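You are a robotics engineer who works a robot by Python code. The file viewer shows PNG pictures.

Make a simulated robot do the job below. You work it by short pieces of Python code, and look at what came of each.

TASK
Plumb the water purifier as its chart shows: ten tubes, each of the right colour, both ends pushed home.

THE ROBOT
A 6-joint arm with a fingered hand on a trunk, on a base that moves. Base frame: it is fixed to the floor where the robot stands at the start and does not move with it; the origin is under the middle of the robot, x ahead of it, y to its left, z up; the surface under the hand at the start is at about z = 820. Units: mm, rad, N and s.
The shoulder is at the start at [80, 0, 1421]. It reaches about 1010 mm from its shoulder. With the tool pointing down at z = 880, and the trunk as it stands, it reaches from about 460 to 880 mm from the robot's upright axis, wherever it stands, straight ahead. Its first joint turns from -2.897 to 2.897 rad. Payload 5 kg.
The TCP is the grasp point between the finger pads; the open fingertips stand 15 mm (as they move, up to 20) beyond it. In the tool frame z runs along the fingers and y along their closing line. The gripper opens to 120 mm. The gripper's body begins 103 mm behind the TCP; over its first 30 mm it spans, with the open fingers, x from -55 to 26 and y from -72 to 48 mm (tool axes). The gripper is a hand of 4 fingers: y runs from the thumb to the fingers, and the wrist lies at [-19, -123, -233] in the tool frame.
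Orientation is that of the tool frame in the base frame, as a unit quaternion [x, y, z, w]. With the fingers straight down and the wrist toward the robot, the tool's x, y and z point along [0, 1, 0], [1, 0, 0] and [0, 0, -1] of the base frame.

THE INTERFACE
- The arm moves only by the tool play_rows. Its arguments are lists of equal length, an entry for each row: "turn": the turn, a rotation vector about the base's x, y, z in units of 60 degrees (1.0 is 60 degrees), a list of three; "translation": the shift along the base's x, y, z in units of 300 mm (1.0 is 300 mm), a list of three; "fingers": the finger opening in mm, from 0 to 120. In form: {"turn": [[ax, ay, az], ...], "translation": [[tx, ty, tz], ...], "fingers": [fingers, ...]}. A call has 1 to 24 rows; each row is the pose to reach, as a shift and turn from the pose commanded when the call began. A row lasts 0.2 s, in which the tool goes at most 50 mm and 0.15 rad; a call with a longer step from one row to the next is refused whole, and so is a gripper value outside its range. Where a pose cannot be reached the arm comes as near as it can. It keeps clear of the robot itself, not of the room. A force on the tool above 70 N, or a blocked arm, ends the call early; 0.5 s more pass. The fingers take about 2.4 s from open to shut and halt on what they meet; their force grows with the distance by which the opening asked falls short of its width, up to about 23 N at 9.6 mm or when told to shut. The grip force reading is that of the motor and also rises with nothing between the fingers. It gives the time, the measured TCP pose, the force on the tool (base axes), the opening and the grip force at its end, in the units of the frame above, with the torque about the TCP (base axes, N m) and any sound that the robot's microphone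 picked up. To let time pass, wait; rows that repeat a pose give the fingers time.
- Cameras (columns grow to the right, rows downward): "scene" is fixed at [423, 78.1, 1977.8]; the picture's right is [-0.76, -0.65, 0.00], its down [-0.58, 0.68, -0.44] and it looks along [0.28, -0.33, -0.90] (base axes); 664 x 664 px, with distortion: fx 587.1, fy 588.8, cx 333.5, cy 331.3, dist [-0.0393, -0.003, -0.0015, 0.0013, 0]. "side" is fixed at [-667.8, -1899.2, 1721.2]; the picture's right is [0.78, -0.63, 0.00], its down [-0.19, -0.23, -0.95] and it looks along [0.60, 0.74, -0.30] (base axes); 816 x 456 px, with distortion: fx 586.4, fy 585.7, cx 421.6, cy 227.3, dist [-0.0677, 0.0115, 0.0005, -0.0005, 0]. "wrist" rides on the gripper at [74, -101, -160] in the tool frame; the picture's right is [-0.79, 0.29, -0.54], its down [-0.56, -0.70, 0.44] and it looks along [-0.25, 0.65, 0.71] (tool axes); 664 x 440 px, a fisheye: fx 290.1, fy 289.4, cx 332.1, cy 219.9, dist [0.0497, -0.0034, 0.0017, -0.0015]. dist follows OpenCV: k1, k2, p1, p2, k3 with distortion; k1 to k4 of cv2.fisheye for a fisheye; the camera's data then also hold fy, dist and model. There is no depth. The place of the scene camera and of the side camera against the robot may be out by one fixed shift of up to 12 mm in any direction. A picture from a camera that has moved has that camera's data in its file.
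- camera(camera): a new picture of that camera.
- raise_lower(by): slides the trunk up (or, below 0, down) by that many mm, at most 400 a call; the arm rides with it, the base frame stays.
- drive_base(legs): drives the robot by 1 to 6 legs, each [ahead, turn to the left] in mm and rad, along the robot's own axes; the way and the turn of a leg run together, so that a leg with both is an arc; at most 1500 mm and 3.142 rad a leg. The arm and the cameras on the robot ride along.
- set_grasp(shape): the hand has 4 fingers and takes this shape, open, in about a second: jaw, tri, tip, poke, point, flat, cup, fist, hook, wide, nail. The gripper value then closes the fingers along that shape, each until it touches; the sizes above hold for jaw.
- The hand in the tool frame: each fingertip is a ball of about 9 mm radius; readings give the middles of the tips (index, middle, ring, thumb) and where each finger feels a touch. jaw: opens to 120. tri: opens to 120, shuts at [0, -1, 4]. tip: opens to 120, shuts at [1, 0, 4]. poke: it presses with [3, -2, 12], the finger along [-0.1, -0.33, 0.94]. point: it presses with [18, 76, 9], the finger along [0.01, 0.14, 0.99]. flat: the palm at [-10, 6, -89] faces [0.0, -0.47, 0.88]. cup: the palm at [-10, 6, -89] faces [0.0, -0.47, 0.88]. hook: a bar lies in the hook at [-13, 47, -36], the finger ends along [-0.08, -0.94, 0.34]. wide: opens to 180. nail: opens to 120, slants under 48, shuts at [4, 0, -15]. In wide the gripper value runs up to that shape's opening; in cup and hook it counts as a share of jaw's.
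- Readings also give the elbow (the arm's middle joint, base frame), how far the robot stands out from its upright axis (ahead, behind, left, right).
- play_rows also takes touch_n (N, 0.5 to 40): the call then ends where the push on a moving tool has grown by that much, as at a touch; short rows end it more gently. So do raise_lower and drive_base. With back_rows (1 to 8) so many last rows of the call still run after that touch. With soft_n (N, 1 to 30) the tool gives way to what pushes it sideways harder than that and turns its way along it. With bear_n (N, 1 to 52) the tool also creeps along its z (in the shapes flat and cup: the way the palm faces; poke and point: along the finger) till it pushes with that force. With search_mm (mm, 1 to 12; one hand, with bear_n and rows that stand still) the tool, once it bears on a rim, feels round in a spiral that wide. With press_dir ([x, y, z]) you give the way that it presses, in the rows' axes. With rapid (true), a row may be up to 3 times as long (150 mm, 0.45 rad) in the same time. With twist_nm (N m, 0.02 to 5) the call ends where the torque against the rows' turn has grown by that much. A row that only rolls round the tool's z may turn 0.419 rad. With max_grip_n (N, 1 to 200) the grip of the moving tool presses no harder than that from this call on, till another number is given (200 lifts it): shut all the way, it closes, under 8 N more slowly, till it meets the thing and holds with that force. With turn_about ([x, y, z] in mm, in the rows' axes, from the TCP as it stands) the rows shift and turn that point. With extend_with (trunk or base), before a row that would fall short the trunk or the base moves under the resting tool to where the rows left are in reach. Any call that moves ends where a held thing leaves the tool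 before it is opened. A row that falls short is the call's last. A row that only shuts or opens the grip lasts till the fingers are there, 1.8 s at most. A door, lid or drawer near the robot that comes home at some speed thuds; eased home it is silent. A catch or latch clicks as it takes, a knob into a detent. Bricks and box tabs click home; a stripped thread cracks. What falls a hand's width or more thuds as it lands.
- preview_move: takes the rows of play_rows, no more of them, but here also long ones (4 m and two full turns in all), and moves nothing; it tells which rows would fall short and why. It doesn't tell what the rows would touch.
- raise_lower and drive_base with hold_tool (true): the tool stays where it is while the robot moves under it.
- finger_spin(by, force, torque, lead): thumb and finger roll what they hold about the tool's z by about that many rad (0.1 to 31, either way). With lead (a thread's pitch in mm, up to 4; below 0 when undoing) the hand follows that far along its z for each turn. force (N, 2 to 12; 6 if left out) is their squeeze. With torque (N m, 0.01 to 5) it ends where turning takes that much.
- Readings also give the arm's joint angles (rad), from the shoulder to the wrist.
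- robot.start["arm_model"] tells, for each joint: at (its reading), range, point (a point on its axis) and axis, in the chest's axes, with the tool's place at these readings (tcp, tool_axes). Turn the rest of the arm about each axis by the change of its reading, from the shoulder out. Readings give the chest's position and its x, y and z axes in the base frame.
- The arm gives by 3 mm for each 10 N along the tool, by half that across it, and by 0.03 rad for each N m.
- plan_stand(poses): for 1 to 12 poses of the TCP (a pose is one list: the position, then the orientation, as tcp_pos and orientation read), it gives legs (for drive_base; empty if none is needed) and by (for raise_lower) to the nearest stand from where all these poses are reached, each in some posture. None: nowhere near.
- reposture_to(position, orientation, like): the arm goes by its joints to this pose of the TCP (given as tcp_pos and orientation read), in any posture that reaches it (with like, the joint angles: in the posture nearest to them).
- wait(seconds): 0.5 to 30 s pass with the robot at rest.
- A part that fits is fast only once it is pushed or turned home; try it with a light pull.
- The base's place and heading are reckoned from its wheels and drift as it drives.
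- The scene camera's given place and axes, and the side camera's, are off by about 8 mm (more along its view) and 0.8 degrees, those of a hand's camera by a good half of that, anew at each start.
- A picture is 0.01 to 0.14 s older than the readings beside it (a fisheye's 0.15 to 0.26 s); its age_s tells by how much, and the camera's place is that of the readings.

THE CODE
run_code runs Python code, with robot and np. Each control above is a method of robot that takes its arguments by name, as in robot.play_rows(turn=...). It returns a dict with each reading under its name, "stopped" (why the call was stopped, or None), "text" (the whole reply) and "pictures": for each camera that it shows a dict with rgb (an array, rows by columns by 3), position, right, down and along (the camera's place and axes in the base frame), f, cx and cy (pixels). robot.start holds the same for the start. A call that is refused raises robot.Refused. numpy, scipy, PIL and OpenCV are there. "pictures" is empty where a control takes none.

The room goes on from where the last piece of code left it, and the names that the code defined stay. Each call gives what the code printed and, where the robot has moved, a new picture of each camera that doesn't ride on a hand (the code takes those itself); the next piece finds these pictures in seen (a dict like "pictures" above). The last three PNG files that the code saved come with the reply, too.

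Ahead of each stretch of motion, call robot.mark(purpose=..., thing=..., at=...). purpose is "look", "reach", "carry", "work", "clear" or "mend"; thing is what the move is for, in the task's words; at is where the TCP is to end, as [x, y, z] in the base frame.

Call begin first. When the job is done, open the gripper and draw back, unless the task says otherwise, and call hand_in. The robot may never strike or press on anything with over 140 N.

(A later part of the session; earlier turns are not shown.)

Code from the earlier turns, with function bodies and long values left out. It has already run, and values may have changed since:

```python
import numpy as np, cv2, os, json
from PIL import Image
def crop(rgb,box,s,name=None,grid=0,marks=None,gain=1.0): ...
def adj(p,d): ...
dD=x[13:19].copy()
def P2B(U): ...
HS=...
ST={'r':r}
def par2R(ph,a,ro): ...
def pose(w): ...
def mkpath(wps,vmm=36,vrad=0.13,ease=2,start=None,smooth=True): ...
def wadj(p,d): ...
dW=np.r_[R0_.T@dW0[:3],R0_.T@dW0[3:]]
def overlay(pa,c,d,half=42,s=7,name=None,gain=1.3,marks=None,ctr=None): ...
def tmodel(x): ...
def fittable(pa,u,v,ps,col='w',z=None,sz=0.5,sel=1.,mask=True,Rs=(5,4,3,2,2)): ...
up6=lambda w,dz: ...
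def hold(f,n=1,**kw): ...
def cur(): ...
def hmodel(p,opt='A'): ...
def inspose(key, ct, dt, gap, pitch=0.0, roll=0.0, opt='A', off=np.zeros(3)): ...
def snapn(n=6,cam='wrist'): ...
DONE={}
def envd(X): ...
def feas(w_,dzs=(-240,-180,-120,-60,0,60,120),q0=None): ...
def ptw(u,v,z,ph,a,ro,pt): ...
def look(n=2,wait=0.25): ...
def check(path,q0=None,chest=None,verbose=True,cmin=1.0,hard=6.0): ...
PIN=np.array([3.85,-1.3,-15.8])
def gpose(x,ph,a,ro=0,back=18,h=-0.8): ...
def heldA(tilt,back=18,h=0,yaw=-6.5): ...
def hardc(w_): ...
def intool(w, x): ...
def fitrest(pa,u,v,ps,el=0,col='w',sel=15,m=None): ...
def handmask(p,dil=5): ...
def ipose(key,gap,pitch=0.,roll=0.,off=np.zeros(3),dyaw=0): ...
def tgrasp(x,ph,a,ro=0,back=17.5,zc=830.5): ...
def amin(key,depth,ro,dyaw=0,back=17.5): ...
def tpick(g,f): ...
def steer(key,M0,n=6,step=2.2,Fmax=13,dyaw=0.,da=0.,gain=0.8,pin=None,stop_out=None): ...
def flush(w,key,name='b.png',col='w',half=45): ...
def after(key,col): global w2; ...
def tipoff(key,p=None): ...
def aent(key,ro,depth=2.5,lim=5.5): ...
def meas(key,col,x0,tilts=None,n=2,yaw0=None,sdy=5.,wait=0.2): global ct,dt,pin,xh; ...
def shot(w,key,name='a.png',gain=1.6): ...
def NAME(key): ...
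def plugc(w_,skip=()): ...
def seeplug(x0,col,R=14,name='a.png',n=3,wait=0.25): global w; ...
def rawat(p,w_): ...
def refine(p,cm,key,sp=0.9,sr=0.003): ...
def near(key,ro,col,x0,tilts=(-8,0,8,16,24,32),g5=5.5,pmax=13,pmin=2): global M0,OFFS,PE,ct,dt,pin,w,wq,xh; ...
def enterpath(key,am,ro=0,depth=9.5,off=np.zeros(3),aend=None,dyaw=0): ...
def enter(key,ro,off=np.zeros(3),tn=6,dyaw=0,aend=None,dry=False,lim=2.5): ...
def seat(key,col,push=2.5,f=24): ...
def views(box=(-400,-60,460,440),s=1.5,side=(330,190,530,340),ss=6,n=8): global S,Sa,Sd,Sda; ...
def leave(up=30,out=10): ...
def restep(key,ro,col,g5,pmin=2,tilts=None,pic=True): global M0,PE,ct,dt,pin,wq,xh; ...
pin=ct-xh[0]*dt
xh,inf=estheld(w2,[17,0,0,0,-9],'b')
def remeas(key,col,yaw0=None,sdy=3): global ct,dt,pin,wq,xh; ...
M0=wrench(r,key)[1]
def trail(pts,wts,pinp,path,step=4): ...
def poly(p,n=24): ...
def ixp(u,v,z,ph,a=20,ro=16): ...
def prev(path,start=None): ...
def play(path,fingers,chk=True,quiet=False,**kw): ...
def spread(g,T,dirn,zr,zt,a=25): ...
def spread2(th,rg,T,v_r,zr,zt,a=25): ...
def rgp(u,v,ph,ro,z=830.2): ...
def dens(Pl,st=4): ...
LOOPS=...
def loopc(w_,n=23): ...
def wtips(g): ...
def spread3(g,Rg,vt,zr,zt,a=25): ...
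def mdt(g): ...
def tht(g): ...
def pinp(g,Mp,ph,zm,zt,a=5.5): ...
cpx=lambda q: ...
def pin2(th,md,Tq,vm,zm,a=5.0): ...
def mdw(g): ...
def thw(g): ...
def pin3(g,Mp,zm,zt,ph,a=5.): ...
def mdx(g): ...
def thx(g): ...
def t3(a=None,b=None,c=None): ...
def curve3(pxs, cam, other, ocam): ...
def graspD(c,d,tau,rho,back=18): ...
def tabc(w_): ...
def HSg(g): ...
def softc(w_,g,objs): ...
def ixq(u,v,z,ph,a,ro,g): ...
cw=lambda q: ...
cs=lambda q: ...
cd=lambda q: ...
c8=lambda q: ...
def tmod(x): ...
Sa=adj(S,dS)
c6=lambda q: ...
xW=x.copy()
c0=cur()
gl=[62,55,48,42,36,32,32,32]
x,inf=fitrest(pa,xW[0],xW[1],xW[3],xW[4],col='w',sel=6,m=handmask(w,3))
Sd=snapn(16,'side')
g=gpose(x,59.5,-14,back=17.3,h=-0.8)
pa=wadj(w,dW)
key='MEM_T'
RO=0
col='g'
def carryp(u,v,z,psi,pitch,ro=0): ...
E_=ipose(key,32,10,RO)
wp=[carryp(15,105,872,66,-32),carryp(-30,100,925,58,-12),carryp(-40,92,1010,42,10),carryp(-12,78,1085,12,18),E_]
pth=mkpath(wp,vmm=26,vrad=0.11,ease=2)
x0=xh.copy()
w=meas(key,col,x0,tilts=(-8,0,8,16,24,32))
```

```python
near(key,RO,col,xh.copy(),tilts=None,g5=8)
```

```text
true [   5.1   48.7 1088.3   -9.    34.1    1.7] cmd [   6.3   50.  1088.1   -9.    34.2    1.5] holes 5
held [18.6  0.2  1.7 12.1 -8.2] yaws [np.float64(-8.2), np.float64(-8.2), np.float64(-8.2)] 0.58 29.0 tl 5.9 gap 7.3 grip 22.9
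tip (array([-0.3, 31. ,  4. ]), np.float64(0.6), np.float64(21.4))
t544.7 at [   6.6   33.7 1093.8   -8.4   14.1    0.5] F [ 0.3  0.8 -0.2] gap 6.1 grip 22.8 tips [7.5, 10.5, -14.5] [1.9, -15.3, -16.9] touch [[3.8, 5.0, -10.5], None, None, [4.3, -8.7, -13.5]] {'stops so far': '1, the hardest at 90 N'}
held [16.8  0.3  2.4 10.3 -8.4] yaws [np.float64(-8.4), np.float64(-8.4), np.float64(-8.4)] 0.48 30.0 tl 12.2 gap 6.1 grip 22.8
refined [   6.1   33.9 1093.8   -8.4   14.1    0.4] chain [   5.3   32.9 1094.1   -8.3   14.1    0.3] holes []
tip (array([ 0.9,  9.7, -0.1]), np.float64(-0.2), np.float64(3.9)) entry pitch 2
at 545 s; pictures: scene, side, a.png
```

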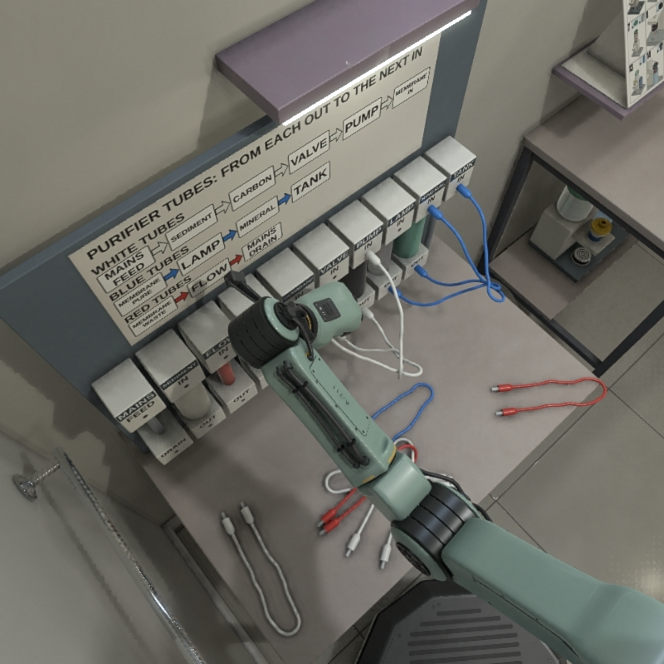

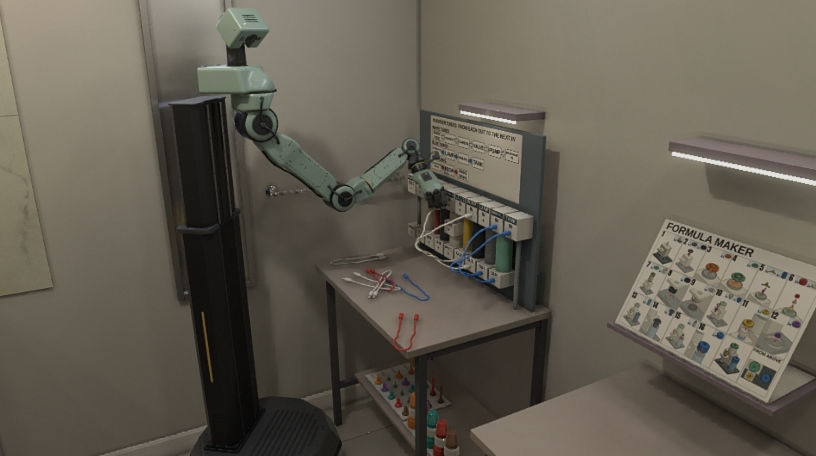

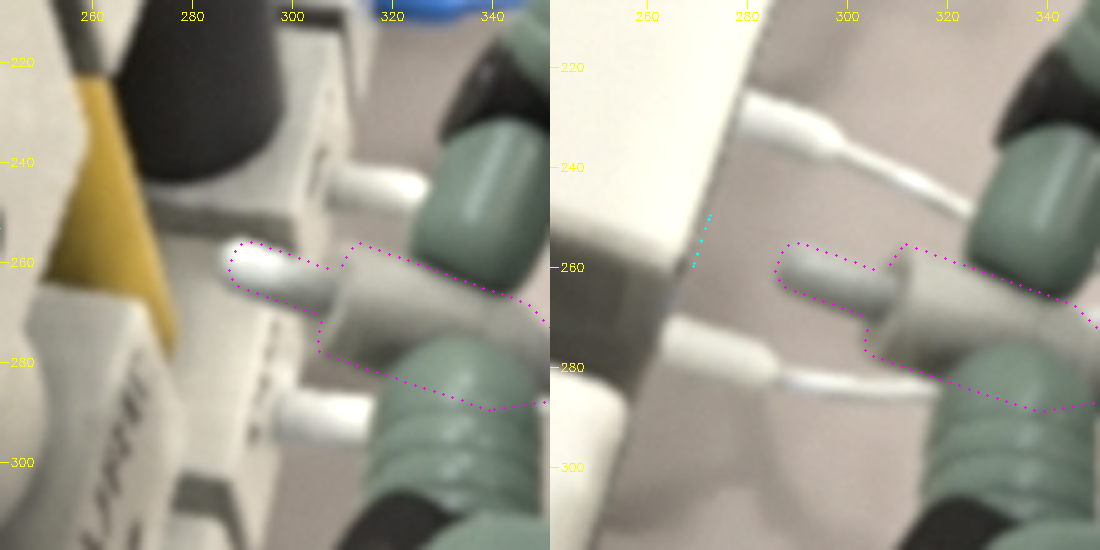

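```python
to=remeas(key,col); PE=max(2,aent(key,RO),min(to[2],6)); print('PE',PE)
dep=enter(key,RO,tn=6); after(key,col)
```

```text
held [16.7  0.3  2.5  8.1 -8.8] yaws [np.float64(-8.7), np.float64(-8.7), np.float64(-8.8)] 0.42 33.0 tl 12.2 gap 6.1 grip 22.8
refined [   6.1   34.4 1093.8   -8.4   14.1    0.5] chain [   6.1   33.9 1093.8   -8.4   14.1    0.4] holes []
tip (array([ 0.7, 10.3,  0.9]), np.float64(-0.6), np.float64(6.0))
PE 6.0
t548.3 at [   5.4   19.1 1094.1   -9.1   14.1    0.7] F [-1.3  1.  -0.5] gap 6.8 grip 23.2 tips [4.7, 9.3, -14.8] [3.0, -15.6, -17.4] touch [[2.4, 3.7, -10.5], None, None, [5.3, -9.0, -14.0]] STOP stopped in row 14: the force on the tool changed by as much as was asked; the commanded pose now lies on the r {'stops so far': '1, the hardest at 90 N'}
F [-1.   1.3 -0.5] M [-12.  16. -33.] out 26.3 depth 4.2
true [   3.8   18.6 1094.5   -8.9   14.3    0.6] cmd [   5.4   19.1 1094.1   -9.1   14.1    0.7] holes 0
pinch-hole (right,out,up) [-2.5 25.9  1.1] tipline 3.9
at 548 s; pictures: scene, side, b.png
```

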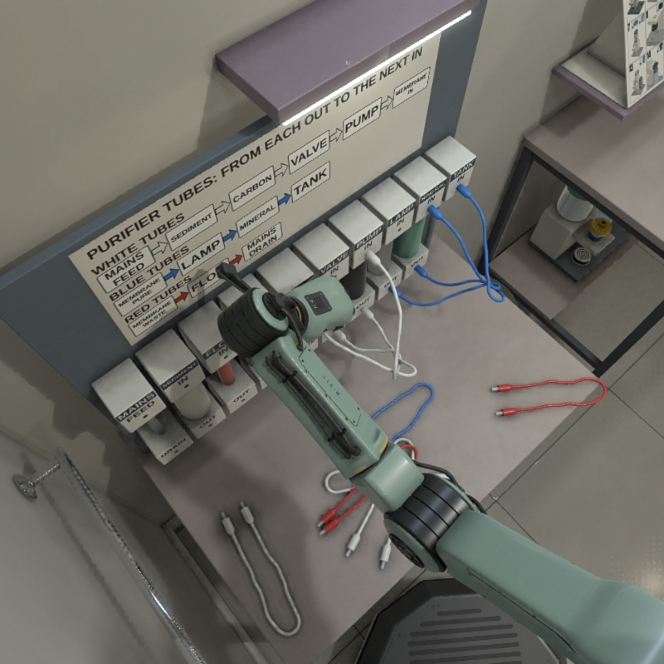

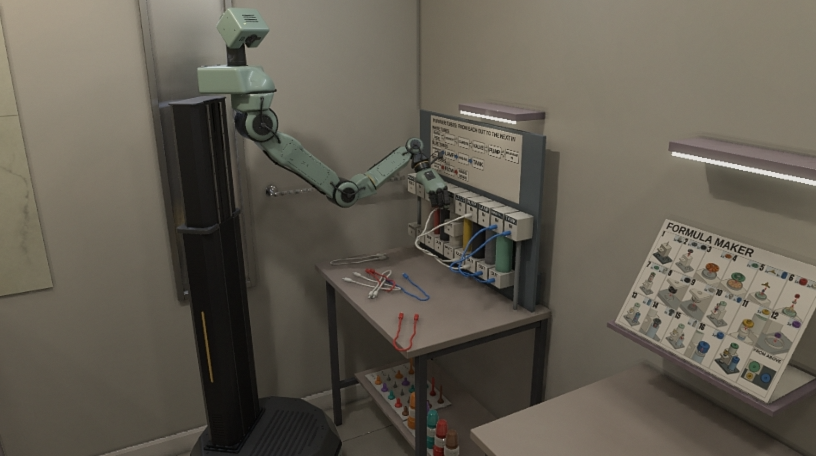

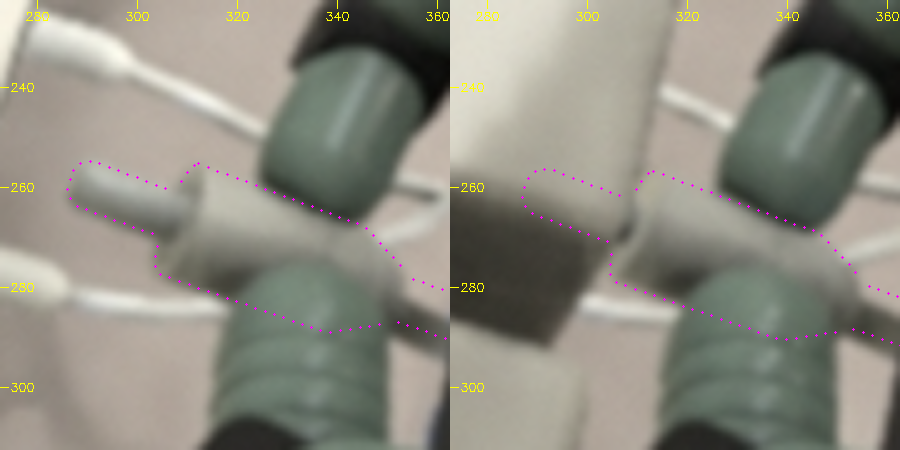

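```python
r=steer(key,M0,n=8,step=2.5,Fmax=18,pin=pin,stop_out=xh[0]-1.5)
```

```text
t548.8 du -0.4 dz 0.2 s 2.5 -> F [-4.4  1.  -1.9] M [-33.  24. -22.] out 26.0 gap 6.7 grip 22.8 tl 5 
t549.1 du -0.3 dz 0.3 s 2.5 -> F [-7.9 -0.4 -1.1] M [-18.  28.  38.] out 24.0 gap 6.7 grip 22.8 tl 5 
t549.7 du 0.5 dz 0.4 s 2.5 -> F [-8.3  0.4 -0.7] M [-11.  81.  -7.] out 21.9 gap 6.7 grip 22.4 tl 4 
t550.2 du -0.1 dz 1.1 s 2.5 -> F [-12.2   0.2  -1.1] M [16. 60. 36.] out 21.4 gap 6.7 grip 23.1 tl 8 
t550.8 du 0.4 dz 0.8 s 2.5 -> F [-12.4   0.7  -2.2] M [-19.  65.   5.] out 18.2 gap 6.6 grip 23.2 tl 8 
t551.2 du 0.1 dz 0.9 s 2.5 -> F [-11.7   1.1  -2. ] M [70.  4. 32.] out 15.8 gap 6.5 grip 23.5 tl 8 snap
at 551 s; pictures: scene, side
```

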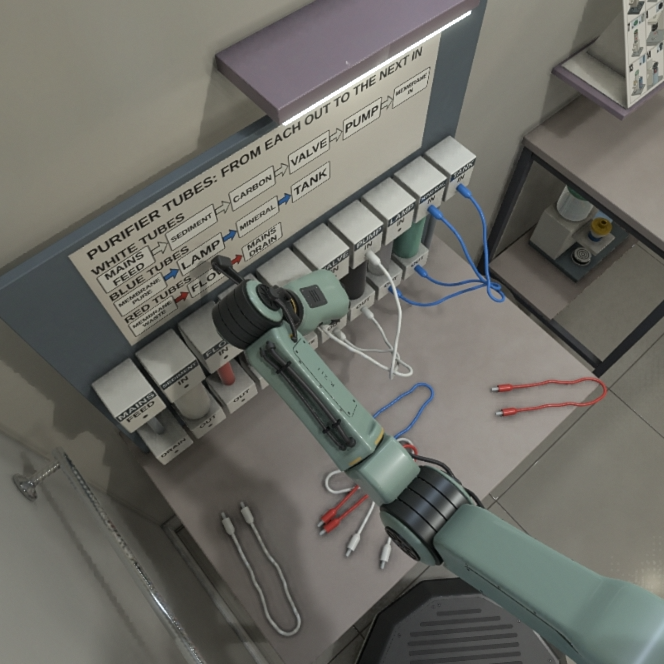

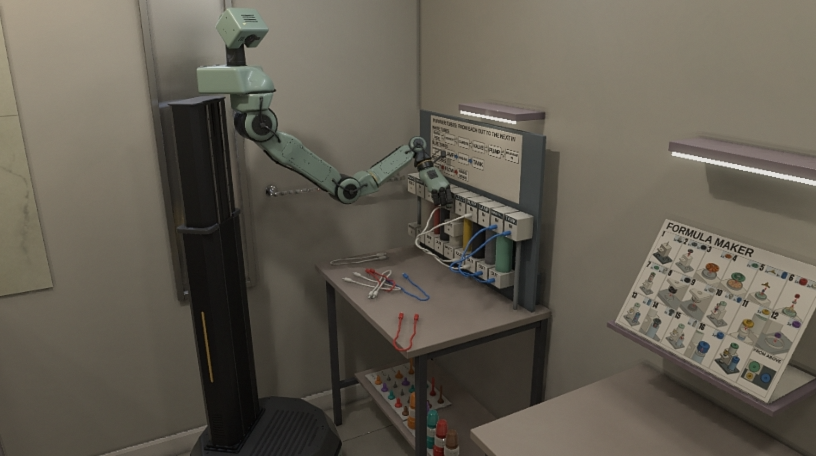

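```python
r=seat(key,'w')
w=look(2,0.1); flush(w,key,name='a.png',col='w');
xB=fittable(Sa,-58,157,92,col='b',mask=False) if False else None
print(DONE)
```

```text
t551.6 at [   5.6    7.2 1098.4   -9.3   13.8    0.7] F [ 0.4 13.2 -2.5] gap 6.5 grip 22.7 tips [4.4, 10.4, -15.4] [0.8, -14.6, -17.1] touch [[2.1, 5.1, -11.1], None, None, [4.1, -8.9, -11.9]] {'stops so far': '1, the hardest at 90 N'}
t552.5 at [   5.8    9.3 1098.3   -9.3   14.2    0.6] F [-0.1 -5.7 -2.4] gap 6.2 grip 23.0 tips [5.3, 10.1, -15.1] [4.1, -16.1, -15.9] touch [[0.8, 4.1, -10.5], None, None, [5.5, -10.2, -13.4]] {'stops so far': '1, the hardest at 90 N'}
t553.1 at [   6.3    9.6 1099.2   -9.7   14.2    0.8] F [-0.4 -0.5  1.3] gap 7.6 grip 0.0 tips [5.1, 12.5, -14.3] [3.7, -18.4, -15.8] touch [[3.8, 3.8, -12.7], None, None, [3.2, -7.9, -13.3]] {'stops so far': '1, the hardest at 90 N'}
t553.8 at [   6.2    9.5 1099.1   -9.7   14.2    0.8] F [-0.   0.6 -0.4] mean [-0.1 -0.4  0.2] gap 25.1 grip 0.1 tips [3.4, 22.3, -15.3] [3.1, -23.3, -15.9] {'stops so far': '1, the hardest at 90 N'}
MEM_T pushed -13.2 pulled 5.7 out at pull 15.6
true [   4.8   11.7 1098.3   -9.5   14.4    0.7] cmd [   5.4   11.1 1097.3   -9.1   14.1    0.7] holes 0
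MEM_T shoulder stands out by -1.3 [ 0.9 -1.3  0.4  1.1 -0.5] 1.01 14.0
{'PUMP_B': 'w', 'VALVE_B': 'w', 'PUMP_T': 'w', 'LAMP_B': 'b', 'MIN_B': 'b', 'MIN_T': 'b', 'TANK_T': 'b', 'MEM_T': 'w'}
at 554 s; pictures: scene, side, a.png
```

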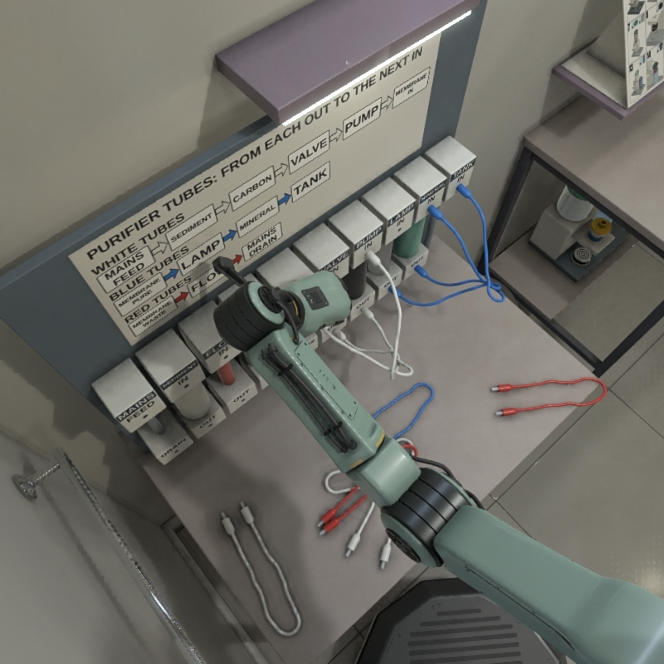

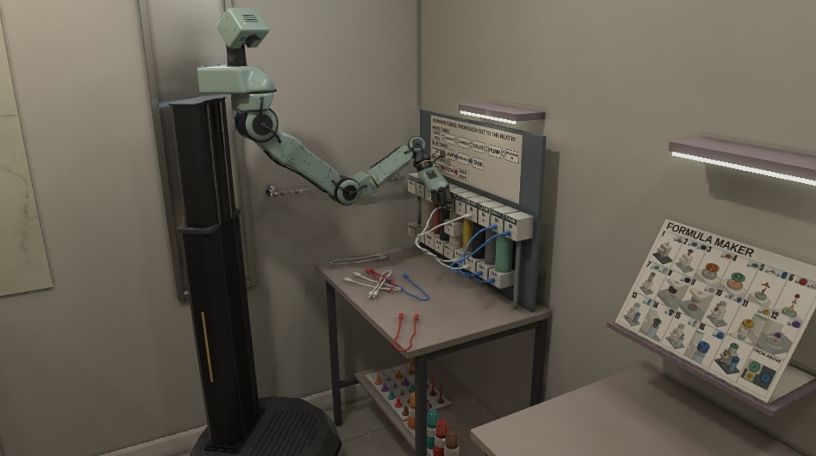

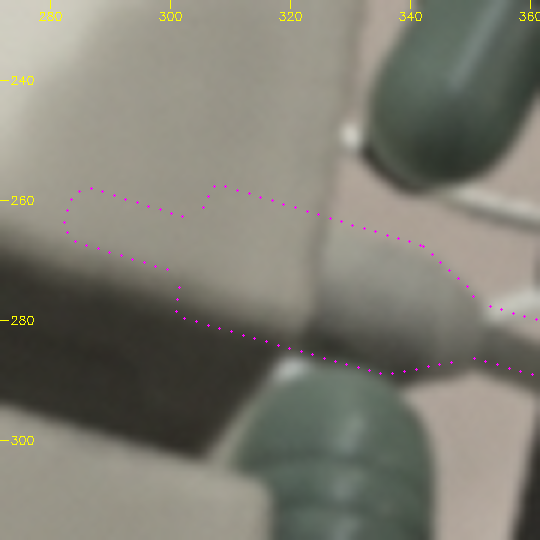

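```python
LOOPS['W2']=dens([(158,22,910),(155,56,907),(142,95,915),(135,130,935),(135,190,965),(110,185,985),(80,150,1020),(35,95,1075),(8,50,1104),(3,22,1109)])
LOOPS['W1']=dens([(157,30,1108),(150,70,1088),(122,130,1035),(95,175,985),(102,168,955),(128,145,938),(143,122,932),(128,98,922),(110,80,917),(85,46,912),(82,23,912)])
for key_ in ('MEM_M','MEM_B','CARB_B'):
  for ro in (-30,-40,-50,-60,-70):
    s=''
    for a in (14,22):
        c_,d_=heldA(a,17.5,0,-8); x=inspose(key_,c_,d_,-13.8,roll=ro); s+=f' | a{a} hard {hardc(x):.0f} plug {plugc(x)} {softc(x,12,dict(W2=LOOPS["W2"]))[:9]} {feas(x,(47,))}'
    print(key_,ro,'amin',amin(key_,13.8,ro),amin(key_,2.5,ro),s)
```

```text
MEM_M -30 amin 30 26  | a14 hard -28 plug (3.0, 'MEM_T', 9) W2:2(9) t  47:m0.37j4c-28q7=2.0 | a22 hard -20 plug (10.0, 'MEM_T', 9) W2:5(9) t  47:m0.45j4c-20q7=2.0
MEM_M -40 amin 26 23  | a14 hard -1 plug (13.0, 'MEM_T', 9) W2:14(9)   47:m0.37j4c-1q7=2.2 | a22 hard 2 plug (19.0, 'MEM_T', 9) W2:16(9)   47:m0.44j4c2q7=2.2
MEM_M -50 amin 22 6  | a14 hard -0 plug (21.0, 'MEM_T', 15) W2:24(15)  47:-- | a22 hard 4 plug (23.0, 'MEM_T', 15) W2:24(15)  47:--
MEM_M -60 amin 23 19  | a14 hard -3 plug (17.0, 'MEM_T', 15) W2:19(15)  47:-- | a22 hard 2 plug (18.0, 'MEM_T', 15) W2:19(15)  47:--
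MEM_M -70 amin 21 16  | a14 hard 1 plug (17.0, 'MEM_T', 15) W2:20(15)  47:-- | a22 hard 5 plug (18.0, 'MEM_T', 15) W2:20(15)  47:--
MEM_B -30 amin 21 17  | a14 hard -11 plug (29.0, 'VALVE_B', 16) W2:89(11)  47:-- | a22 hard 7 plug (29.0, 'VALVE_B', 16) W2:90(10)  47:--
MEM_B -40 amin 15 13  | a14 hard 3 plug (35.0, 'VALVE_B', 16) W2:98(10)  47:-- | a22 hard 10 plug (35.0, 'VALVE_B', 16) W2:98(10)  47:--
MEM_B -50 amin 30 26  | a14 hard -14 plug (42.0, 'VALVE_B', 16) W2:108(10  47:-- | a22 hard -14 plug (42.0, 'VALVE_B', 16) W2:107(10  47:--
MEM_B -60 amin 45 26  | a14 hard -32 plug (50.0, 'VALVE_B', 16) W2:110(15  47:-- | a22 hard -20 plug (50.0, 'VALVE_B', 16) W2:109(15  47:--
MEM_B -70 amin 45 45  | a14 hard -20 plug (57.0, 'VALVE_B', 16) W2:112(15  47:-- | a22 hard -28 plug (57.0, 'VALVE_B', 16) W2:111(15  47:--
CARB_B -30 amin 27 23  | a14 hard -27 plug (99, None, None) W2:129(9)  47:-- | a22 hard -9 plug (99, None, None) W2:131(9)  47:--
CARB_B -40 amin 24 20  | a14 hard -13 plug (99, None, None) W2:132(15  47:-- | a22 hard 0 plug (99, None, None) W2:132(15  47:--
CARB_B -50 amin 30 26  | a14 hard -14 plug (99, None, None) W2:133(15  47:-- | a22 hard -14 plug (99, None, None) W2:133(15  47:--
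CARB_B -60 amin 45 26  | a14 hard -32 plug (99, None, None) W2:137(15  47:-- | a22 hard -20 plug (99, None, None) W2:137(15  47:--
CARB_B -70 amin 45 45  | a14 hard -20 plug (99, None, None) W2:143(15  47:-- | a22 hard -28 plug (99, None, None) W2:143(15  47:--
at 554 s; pictures: none, as the robot has not moved
```

```python
def hardw(w_):
    p,R=pose(w_); X=p+HS[:12,:3]@R.T; D=envd(X)-HS[:12,3:]; i=np.unravel_index(D.argmin(),D.shape); return f'{D.min():.0f}({i[0]})'
for key_,ros in (('MEM_M',(-40,-43,-46,-50)),('MEM_B',(-8,-20,-36,-40,-43)),('CARB_B',(-8,-20,-40))):
  for ro in ros:
    s=''
    for a in (10,14,18,22,26):
        c_,d_=heldA(a,17.5,0,-8); x=inspose(key_,c_,d_,-13.8,roll=ro); s+=f' a{a}:{hardw(x)}'
    c_,d_=heldA(20,17.5,0,-8); x=inspose(key_,c_,d_,-13.8,roll=ro)
    print(key_,ro,s,plugc(x),feas(x,(-200,-150,-100,-50,0,47)))
```

```text
MEM_M -40  a10:-3(1) a14:-1(1) a18:2(0) a22:2(0) a26:4(0) (18.0, 'MEM_T', 9)  -200:m0.31j4c2q7=1.4 -150:m0.32j4c2q7=1.6 -100:m0.34j4c2q7=1.7 -50:m0.36j4c2q7=1.8 0:m0.38j4c2q7=2.0 47:m0.42j4c2q7=2.1
MEM_M -43  a10:3(2) a14:5(0) a18:5(0) a22:8(0) a26:14(0) (21.0, 'MEM_T', 9)  -200:m0.33j4c5q7=1.5 -150:m0.34j4c5q7=1.6 -100:m0.35j4c5q7=1.7 -50:m0.36j4c5q7=1.8 0:m0.38j4c5q7=2.0 47:m0.41j4c5q7=2.2
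MEM_M -46  a10:6(0) a14:2(0) a18:2(0) a22:6(0) a26:12(0) (24.0, 'MEM_T', 9)  -200:m0.35j4c4q7=1.5 -150:m0.35j4c4q7=1.6 -100:m0.36j4c4q7=1.7 -50:m0.37j4c4q7=1.9 0:m0.38j4c4q7=2.0 47:m0.38j2c4q7=2.3
MEM_M -50  a10:3(0) a14:-0(0) a18:-0(0) a22:4(0) a26:11(0) (23.0, 'MEM_T', 15)  -200:m0.37j4c1q7=1.5 -150:m0.37j4c1q7=1.6 -100:m0.37j4c1q7=1.7 -50:m0.36j4c1q7=1.9 0:m0.37j4c1q7=2.1 47:--
MEM_B -8  a10:2(2) a14:4(0) a18:8(0) a22:13(0) a26:13(0) (18.0, 'VALVE_B', 16)  -200:m0.16j4c4q7=1.6 -150:m0.23j4c4q7=1.7 -100:m0.31j4c4q7=1.7 -50:m0.39j4c4q7=1.8 0:m0.49j4c4q7=2.0 47:m0.60j4c4q7=2.1
MEM_B -20  a10:-15(0) a14:-20(0) a18:-10(0) a22:1(0) a26:13(0) (23.0, 'VALVE_B', 16)  -200:m0.24j4c-5q7=1.6 -150:m0.29j4c-5q7=1.7 -100:m0.35j4c-5q7=1.8 -50:m0.42j4c-5q7=1.9 0:m0.50j4c-5q7=2.1 47:m0.51j2c-5q7=2.3
MEM_B -36  a10:-4(0) a14:-2(0) a18:4(0) a22:13(0) a26:20(0) (33.0, 'VALVE_B', 16)  -200:m0.32j4c4q7=1.7 -150:m0.35j4c4q7=1.8 -100:m0.38j4c4q7=1.9 -50:m0.43j4c4q7=2.1 0:-- 47:--
MEM_B -40  a10:1(0) a14:3(0) a18:7(0) a22:10(0) a26:16(0) (35.0, 'VALVE_B', 16)  -200:m0.34j4c5q7=1.7 -150:m0.36j4c5q7=1.8 -100:m0.38j4c5q7=2.0 -50:m0.42j4c5q7=2.2 0:-- 47:--
MEM_B -43  a10:4(0) a14:5(0) a18:5(0) a22:8(0) a26:9(0) (37.0, 'VALVE_B', 16)  -200:m0.35j4c5q7=1.7 -150:m0.36j4c5q7=1.8 -100:m0.38j4c5q7=2.0 -50:m0.41j4c5q7=2.2 0:-- 47:--
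CARB_B -8  a10:-6(0) a14:-8(0) a18:-7(0) a22:-2(0) a26:5(0) (86.0, 'VALVE_B', 15)  -200:m0.10j4c-5q7=1.7 -150:m0.16j4c-5q7=1.8 -100:m0.24j4c-5q7=1.8 -50:m0.33j4c-5q7=2.0 0:m0.43j4c-5q7=2.1 47:m0.54j4c-5q7=2.2
CARB_B -20  a10:-31(0) a14:-36(0) a18:-26(0) a22:-15(0) a26:-3(0) (98.0, 'VALVE_B', 15)  -200:m0.16j4c-21q7=1.7 -150:m0.21j4c-21q7=1.8 -100:m0.27j4c-21q7=1.9 -50:m0.34j4c-21q7=2.0 0:m0.44j4c-21q7=2.2 47:--
CARB_B -40  a10:-15(0) a14:-13(0) a18:-8(0) a22:0(0) a26:9(0) (99, None, None)  -200:m0.23j4c-4q7=1.8 -150:m0.26j4c-4q7=1.9 -100:m0.29j4c-4q7=2.1 -50:-- 0:-- 47:--
at 554 s; pictures: none, as the robot has not moved
```

```python
OB=dict(W1=LOOPS['W1'],W2=LOOPS['W2'])
xB=np.array([-58,157.,827.3,87,0]); g=tgrasp(xB,79,27,back=18.5); H=up6(g,24); L1=leave()
wp=[L1,np.r_[L1[:3]+[-55,50,5],10,18,0],[-120,150,1040,45,22,0],[-85,165,900,75,26,0],H]
pth=mkpath(wp,vmm=40,vrad=0.14); print(len(pth)); 
for x in pth[::2]: print(x.round(0),softc(x,30,OB))
check(pth)
```

```text
15
[   4.   18. 1108.   -9.   14.    1.] W1:91(15) W2:15(24) tab 293 hard 29
[ -29.   59. 1129.    3.   16.    0.] W1:130(15) W2:29(16) tab 313 hard 70
[ -66.   95. 1108.   18.   19.    0.] W1:154(15) W2:41(16) tab 292 hard 100
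[ -96.  127. 1068.   34.   21.    0.] W1:157(20) W2:57(15) tab 252 hard 121
[-108.  149. 1014.   50.   23.    0.] W1:140(20) W2:82(15) tab 198 hard 136
[-95. 160. 944.  65.  25.   0.] W1:93(11) W2:72(11) tab 128 hard 138
[-64. 160. 872.  76.  26.   0.] W1:61(8) W2:70(8) tab 56 hard 96
[-43. 156. 839.  79.  27.   0.] W1:48(4) W2:53(4) tab 22 hard 62
rows 15 ik True margin (0.04, 4, 1) hard (28.8, 0, 'back', 0) fingers (12.0, 14, 'front', 0) dq 0.22 q_end [ 0.46  0.07  1.53  0.54 -1.02 -0.12]
at 554 s; pictures: none, as the robot has not moved
```

```python
L1=leave(26,12)+[0,0,0,0,5,0]
wp=[L1,np.r_[L1[:3]+[-55,45,0],10,24,0],[-120,150,1040,45,25,0],[-85,165,900,75,27,0],H]
pth=mkpath(wp,vmm=40,vrad=0.14)
robot.mark(purpose='clear',thing=NAME('MEM_T'),at=P2B(L1[:3]).tolist())
robot.mark(purpose='reach',thing='blue tube: plug for MEMBRANE PURE',at=P2B(g[:3]).tolist())
r=play(pth,30)
xB=seeplug(xB,'b')
views(box=(-380,-60,460,430),s=1.3,side=(380,170,500,300),ss=7)
```

```text
rows 15 ik True margin (0.1, 4, 1) hard (33.9, 7, 'front', 0) fingers (13.6, 14, 'front', 0) dq 0.22 q_end [ 0.46  0.07  1.53  0.54 -1.02 -0.12]
t557.3 at [-43.4 155.6 839.6  78.8  27.5   0.3] F [0.  1.  0.3] gap 29.4 grip 0.1 tips [4.2, 23.9, -15.4] [2.7, -24.4, -16.8] {'stops so far': '1, the hardest at 90 N'}
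true [-44.2 156.3 839.8  79.   27.6   0.4] cmd [-43.  156.  838.7  79.   27.    0. ] holes 5
tips [array([-36.3, 133.4, 855.2]), array([-43.5, 181.2, 856.1])]
plug [-62.4 156.6 827.7  86.8   0.8] score 22.1 0.69 81.0
in tool (back,y,h,tilt,yaw) [21.5  0.6 28.2 26.8 -7.8]
at 557 s; pictures: scene, side, a.png, b.png, c.png
```

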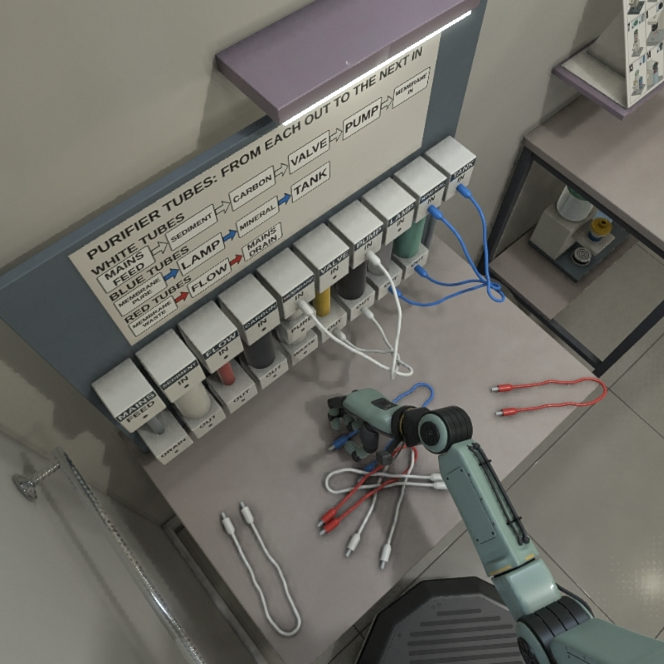

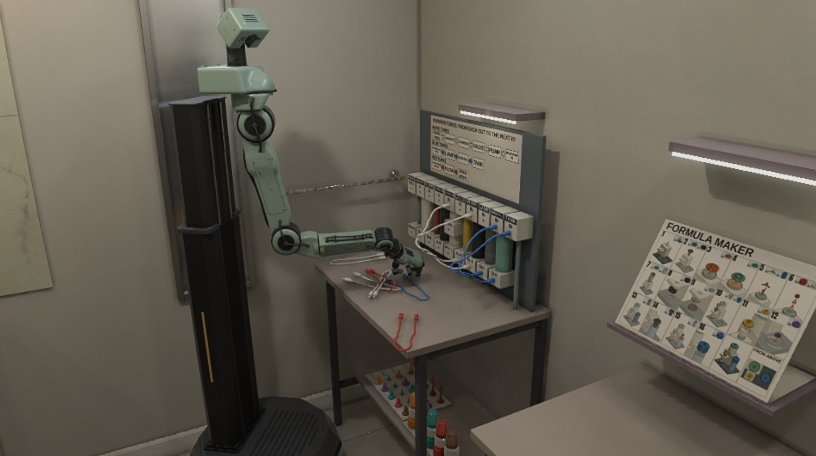

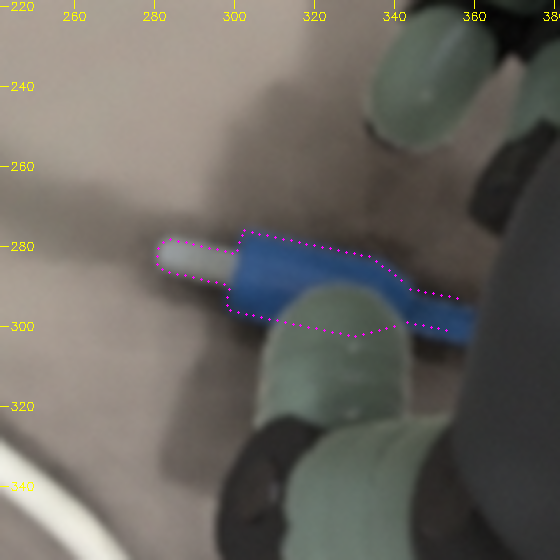

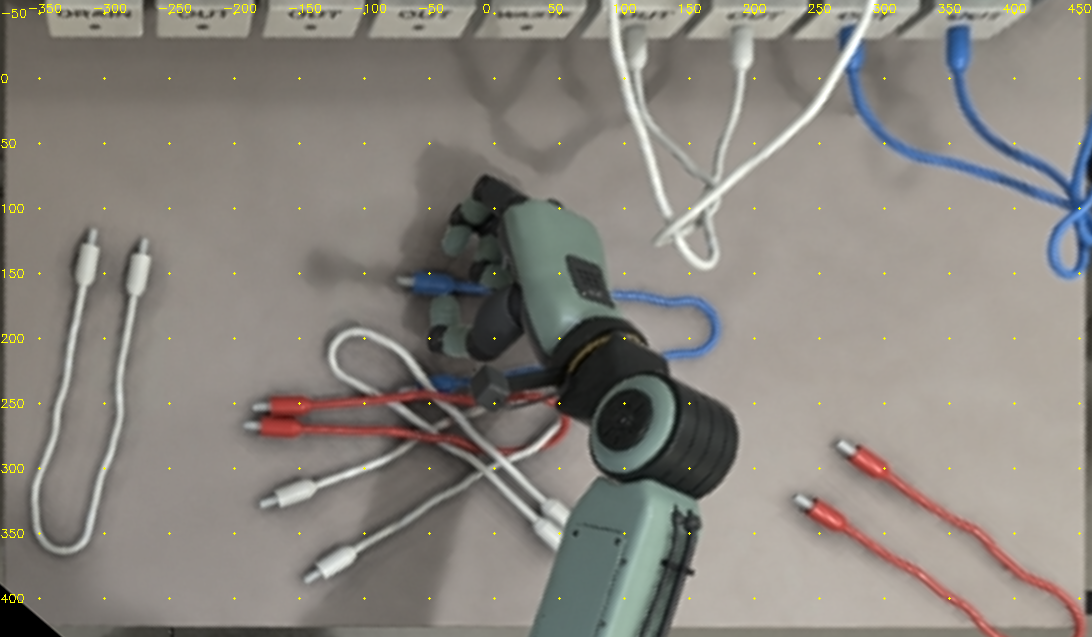

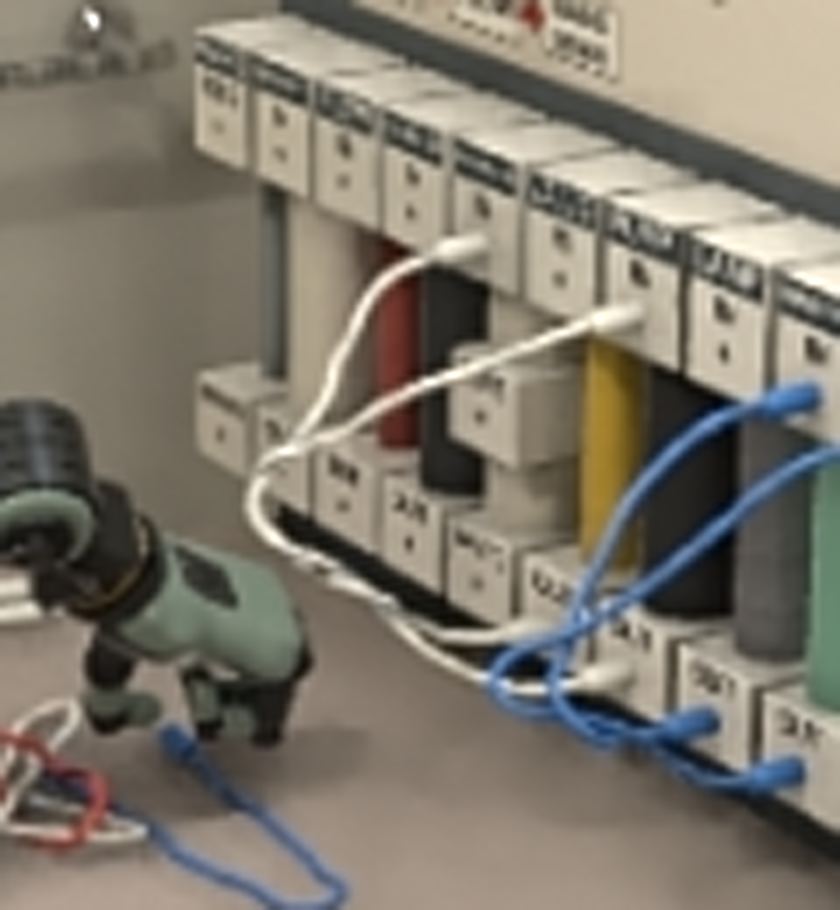

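```python
g=tgrasp(xB,xB[3]-8,27,back=18.5); r=tpick(g,30)
key='MEM_M'; RO=-44; col='b'
w=meas(key,col,np.array([18.5,0,1,27,-8.]),wait=0.1); shot(w,key)
ST['cmd']=w['true'].copy()
E_=ipose(key,30,8,RO); print(E_.round(1))
wp=[carryp(-44,150,850,86,3),carryp(-55,105,885,84,10),carryp(-100,100,975,66,14,-8),carryp(-70,85,1005,25,12,-32),E_]
pth=mkpath(wp,vmm=26,vrad=0.11,ease=2); print(len(pth))
for x in pth[::2]: print(x.round(0),softc(x,10,OB),plugc(x))
check(pth)
```

```text
t558.6 at [-44.2 153.2 819.   78.5  26.6  -0.3] F [0.7 0.1 0. ] gap 29.4 grip 0.0 tips [4.2, 23.9, -15.4] [2.7, -24.4, -16.8] {'stops so far': '1, the hardest at 90 N'}
t560.6 at [-45.4 153.1 814.3  78.4  26.6  -0.1] F [0.2 0.1 0.2] gap 24.8 grip 0.1 tips [4.3, 21.5, -15.2] [2.7, -22.0, -17.7] touch [None, None, None, [-2.9, -25.9, -6.5]] STOP stopped in row 6: the force on the tool changed by as much as was asked; the commanded pose now lies on the ro {'stops so far': '1, the hardest at 90 N'}
t562.7 at [-46.  153.6 812.7  78.4  26.6  -0.1] F [-0.6 -0.5  2.4] gap 9.8 grip 22.4 tips [4.7, 11.2, -16.1] [4.0, -17.2, -18.5] touch [[4.3, 4.3, -15.4], None, None, [4.2, -10.5, -14.5]] {'stops so far': '1, the hardest at 90 N'}
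true [-45.8 155.2 813.4  78.6  26.7  -0.2] cmd [-46.  153.6 812.7  78.4  26.6  -0.1] holes 5
held [18.8  0.1  1.1 23.6 -8.4] yaws [np.float64(-10.3), np.float64(-7.4), np.float64(-7.4)] 0.56 75.0 tl 1.4 gap 9.8 grip 22.4
[ 17.   51.  996.  -18.8  42.  -41.3]
22
[-47. 152. 821.  79.  27.  -0.] W1:53(4) W2:59(4) tab 5 hard 45 (99, None, None)
[-54. 125. 852.  78.  30.  -0.] W1:35(4) W2:41(4) tab 35 hard 71 (86.0, 'VALVE_B', 11)
[-71. 102. 893.  72.  34.  -2.] W1:53(4) W2:47(4) tab 74 hard 82 (90.0, 'VALVE_B', 11)
[-91.  96. 937.  63.  36.  -7.] W1:86(8) W2:62(11) tab 114 hard 90 (99, None, None)
[-93.  91. 961.  52.  37. -12.] W1:100(11) W2:58(11) tab 134 hard 103 (99, None, None)
[-86.  86. 974.  41.  37. -19.] W1:107(11) W2:63(11) tab 142 hard 113 (88.0, 'MEM_T', 15)
[-74.  81. 982.  30.  36. -24.] W1:114(11) W2:57(15) tab 146 hard 117 (80.0, 'MEM_T', 15)
[-57.  75. 988.  19.  37. -29.] W1:113(20) W2:43(15) tab 147 hard 116 (75.0, 'MEM_T', 15)
[-35.  68. 992.   7.  38. -34.] W1:105(20) W2:29(15) tab 148 hard 110 (70.0, 'MEM_T', 15)
[-11.  60. 994.  -6.  40. -38.] W1:96(20) W2:14(15) tab 147 hard 86 (66.0, 'MEM_T', 15)
[ 12.  53. 996. -17.  42. -41.] W1:87(20) W2:5(15) tab 146 hard 51 (65.0, 'MEM_T', 15)
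rows 22 ik True margin (0.41, 4, 21) hard (44.7, 11, 'table', 0) fingers (5.6, 14, 'table', 0) dq 0.23 q_end [-0.13  0.51  0.89 -1.52 -1.6   2.27]
at 563 s; pictures: scene, side, a.png
```

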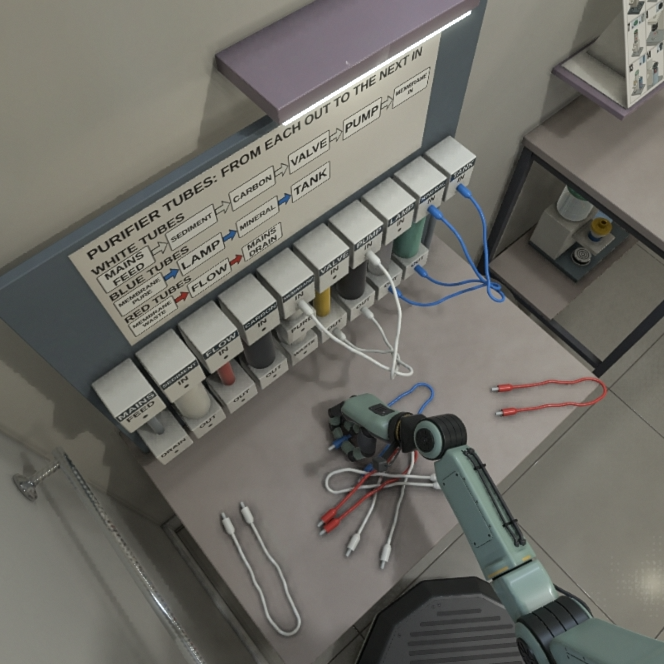

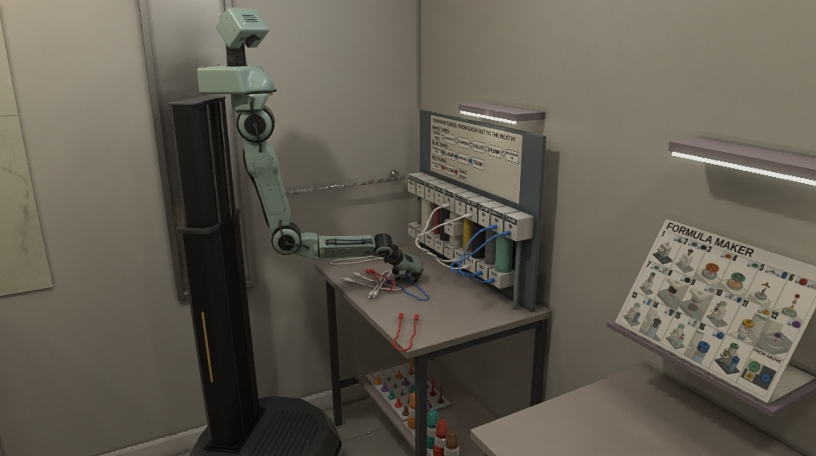

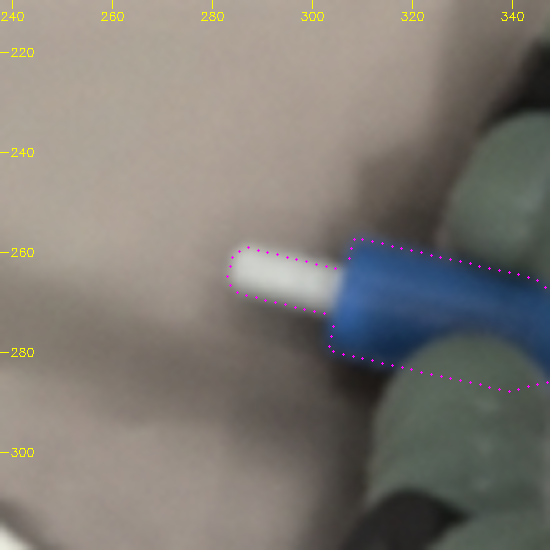

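```python
robot.mark(purpose='carry',thing=NAME(key),at=P2B(E_[:3]).tolist())
p1=mkpath([carryp(-40,148,846,86,3),carryp(-42,105,872,86,8),carryp(-58,88,905,84,12)],vmm=24,vrad=0.11,ease=1)
print([softc(x,10,OB) for x in p1[-3:]])
r=play(p1,0)
views(box=(-250,-30,250,400),s=2.2,side=(340,230,470,310),ss=9,n=4)
```

```text
['W1:20(4) W2:22(4) tab 47 hard 72', 'W1:25(4) W2:18(4) tab 64 hard 64', 'W1:29(4) W2:17(4) tab 72 hard 60']
rows 6 ik True margin (0.98, 4, 5) hard (45.8, 11, 'table', 0) fingers (6.8, 14, 'table', 0) dq 0.05 q_end [ 0.42  0.22  1.43  0.62 -1.03  0.  ]
t564.5 at [-63.6  84.3 889.1  76.9  35.3  -0.1] F [-0.3 -0.1  0. ] gap 7.3 grip 10.7 tips [5.1, 10.1, -14.7] [3.0, -17.2, -17.9] touch [[4.1, 5.3, -14.1], None, None, [2.7, -8.2, -15.1]] {'stops so far': '1, the hardest at 90 N'}
at 565 s; pictures: scene, side, b.png, c.png
```

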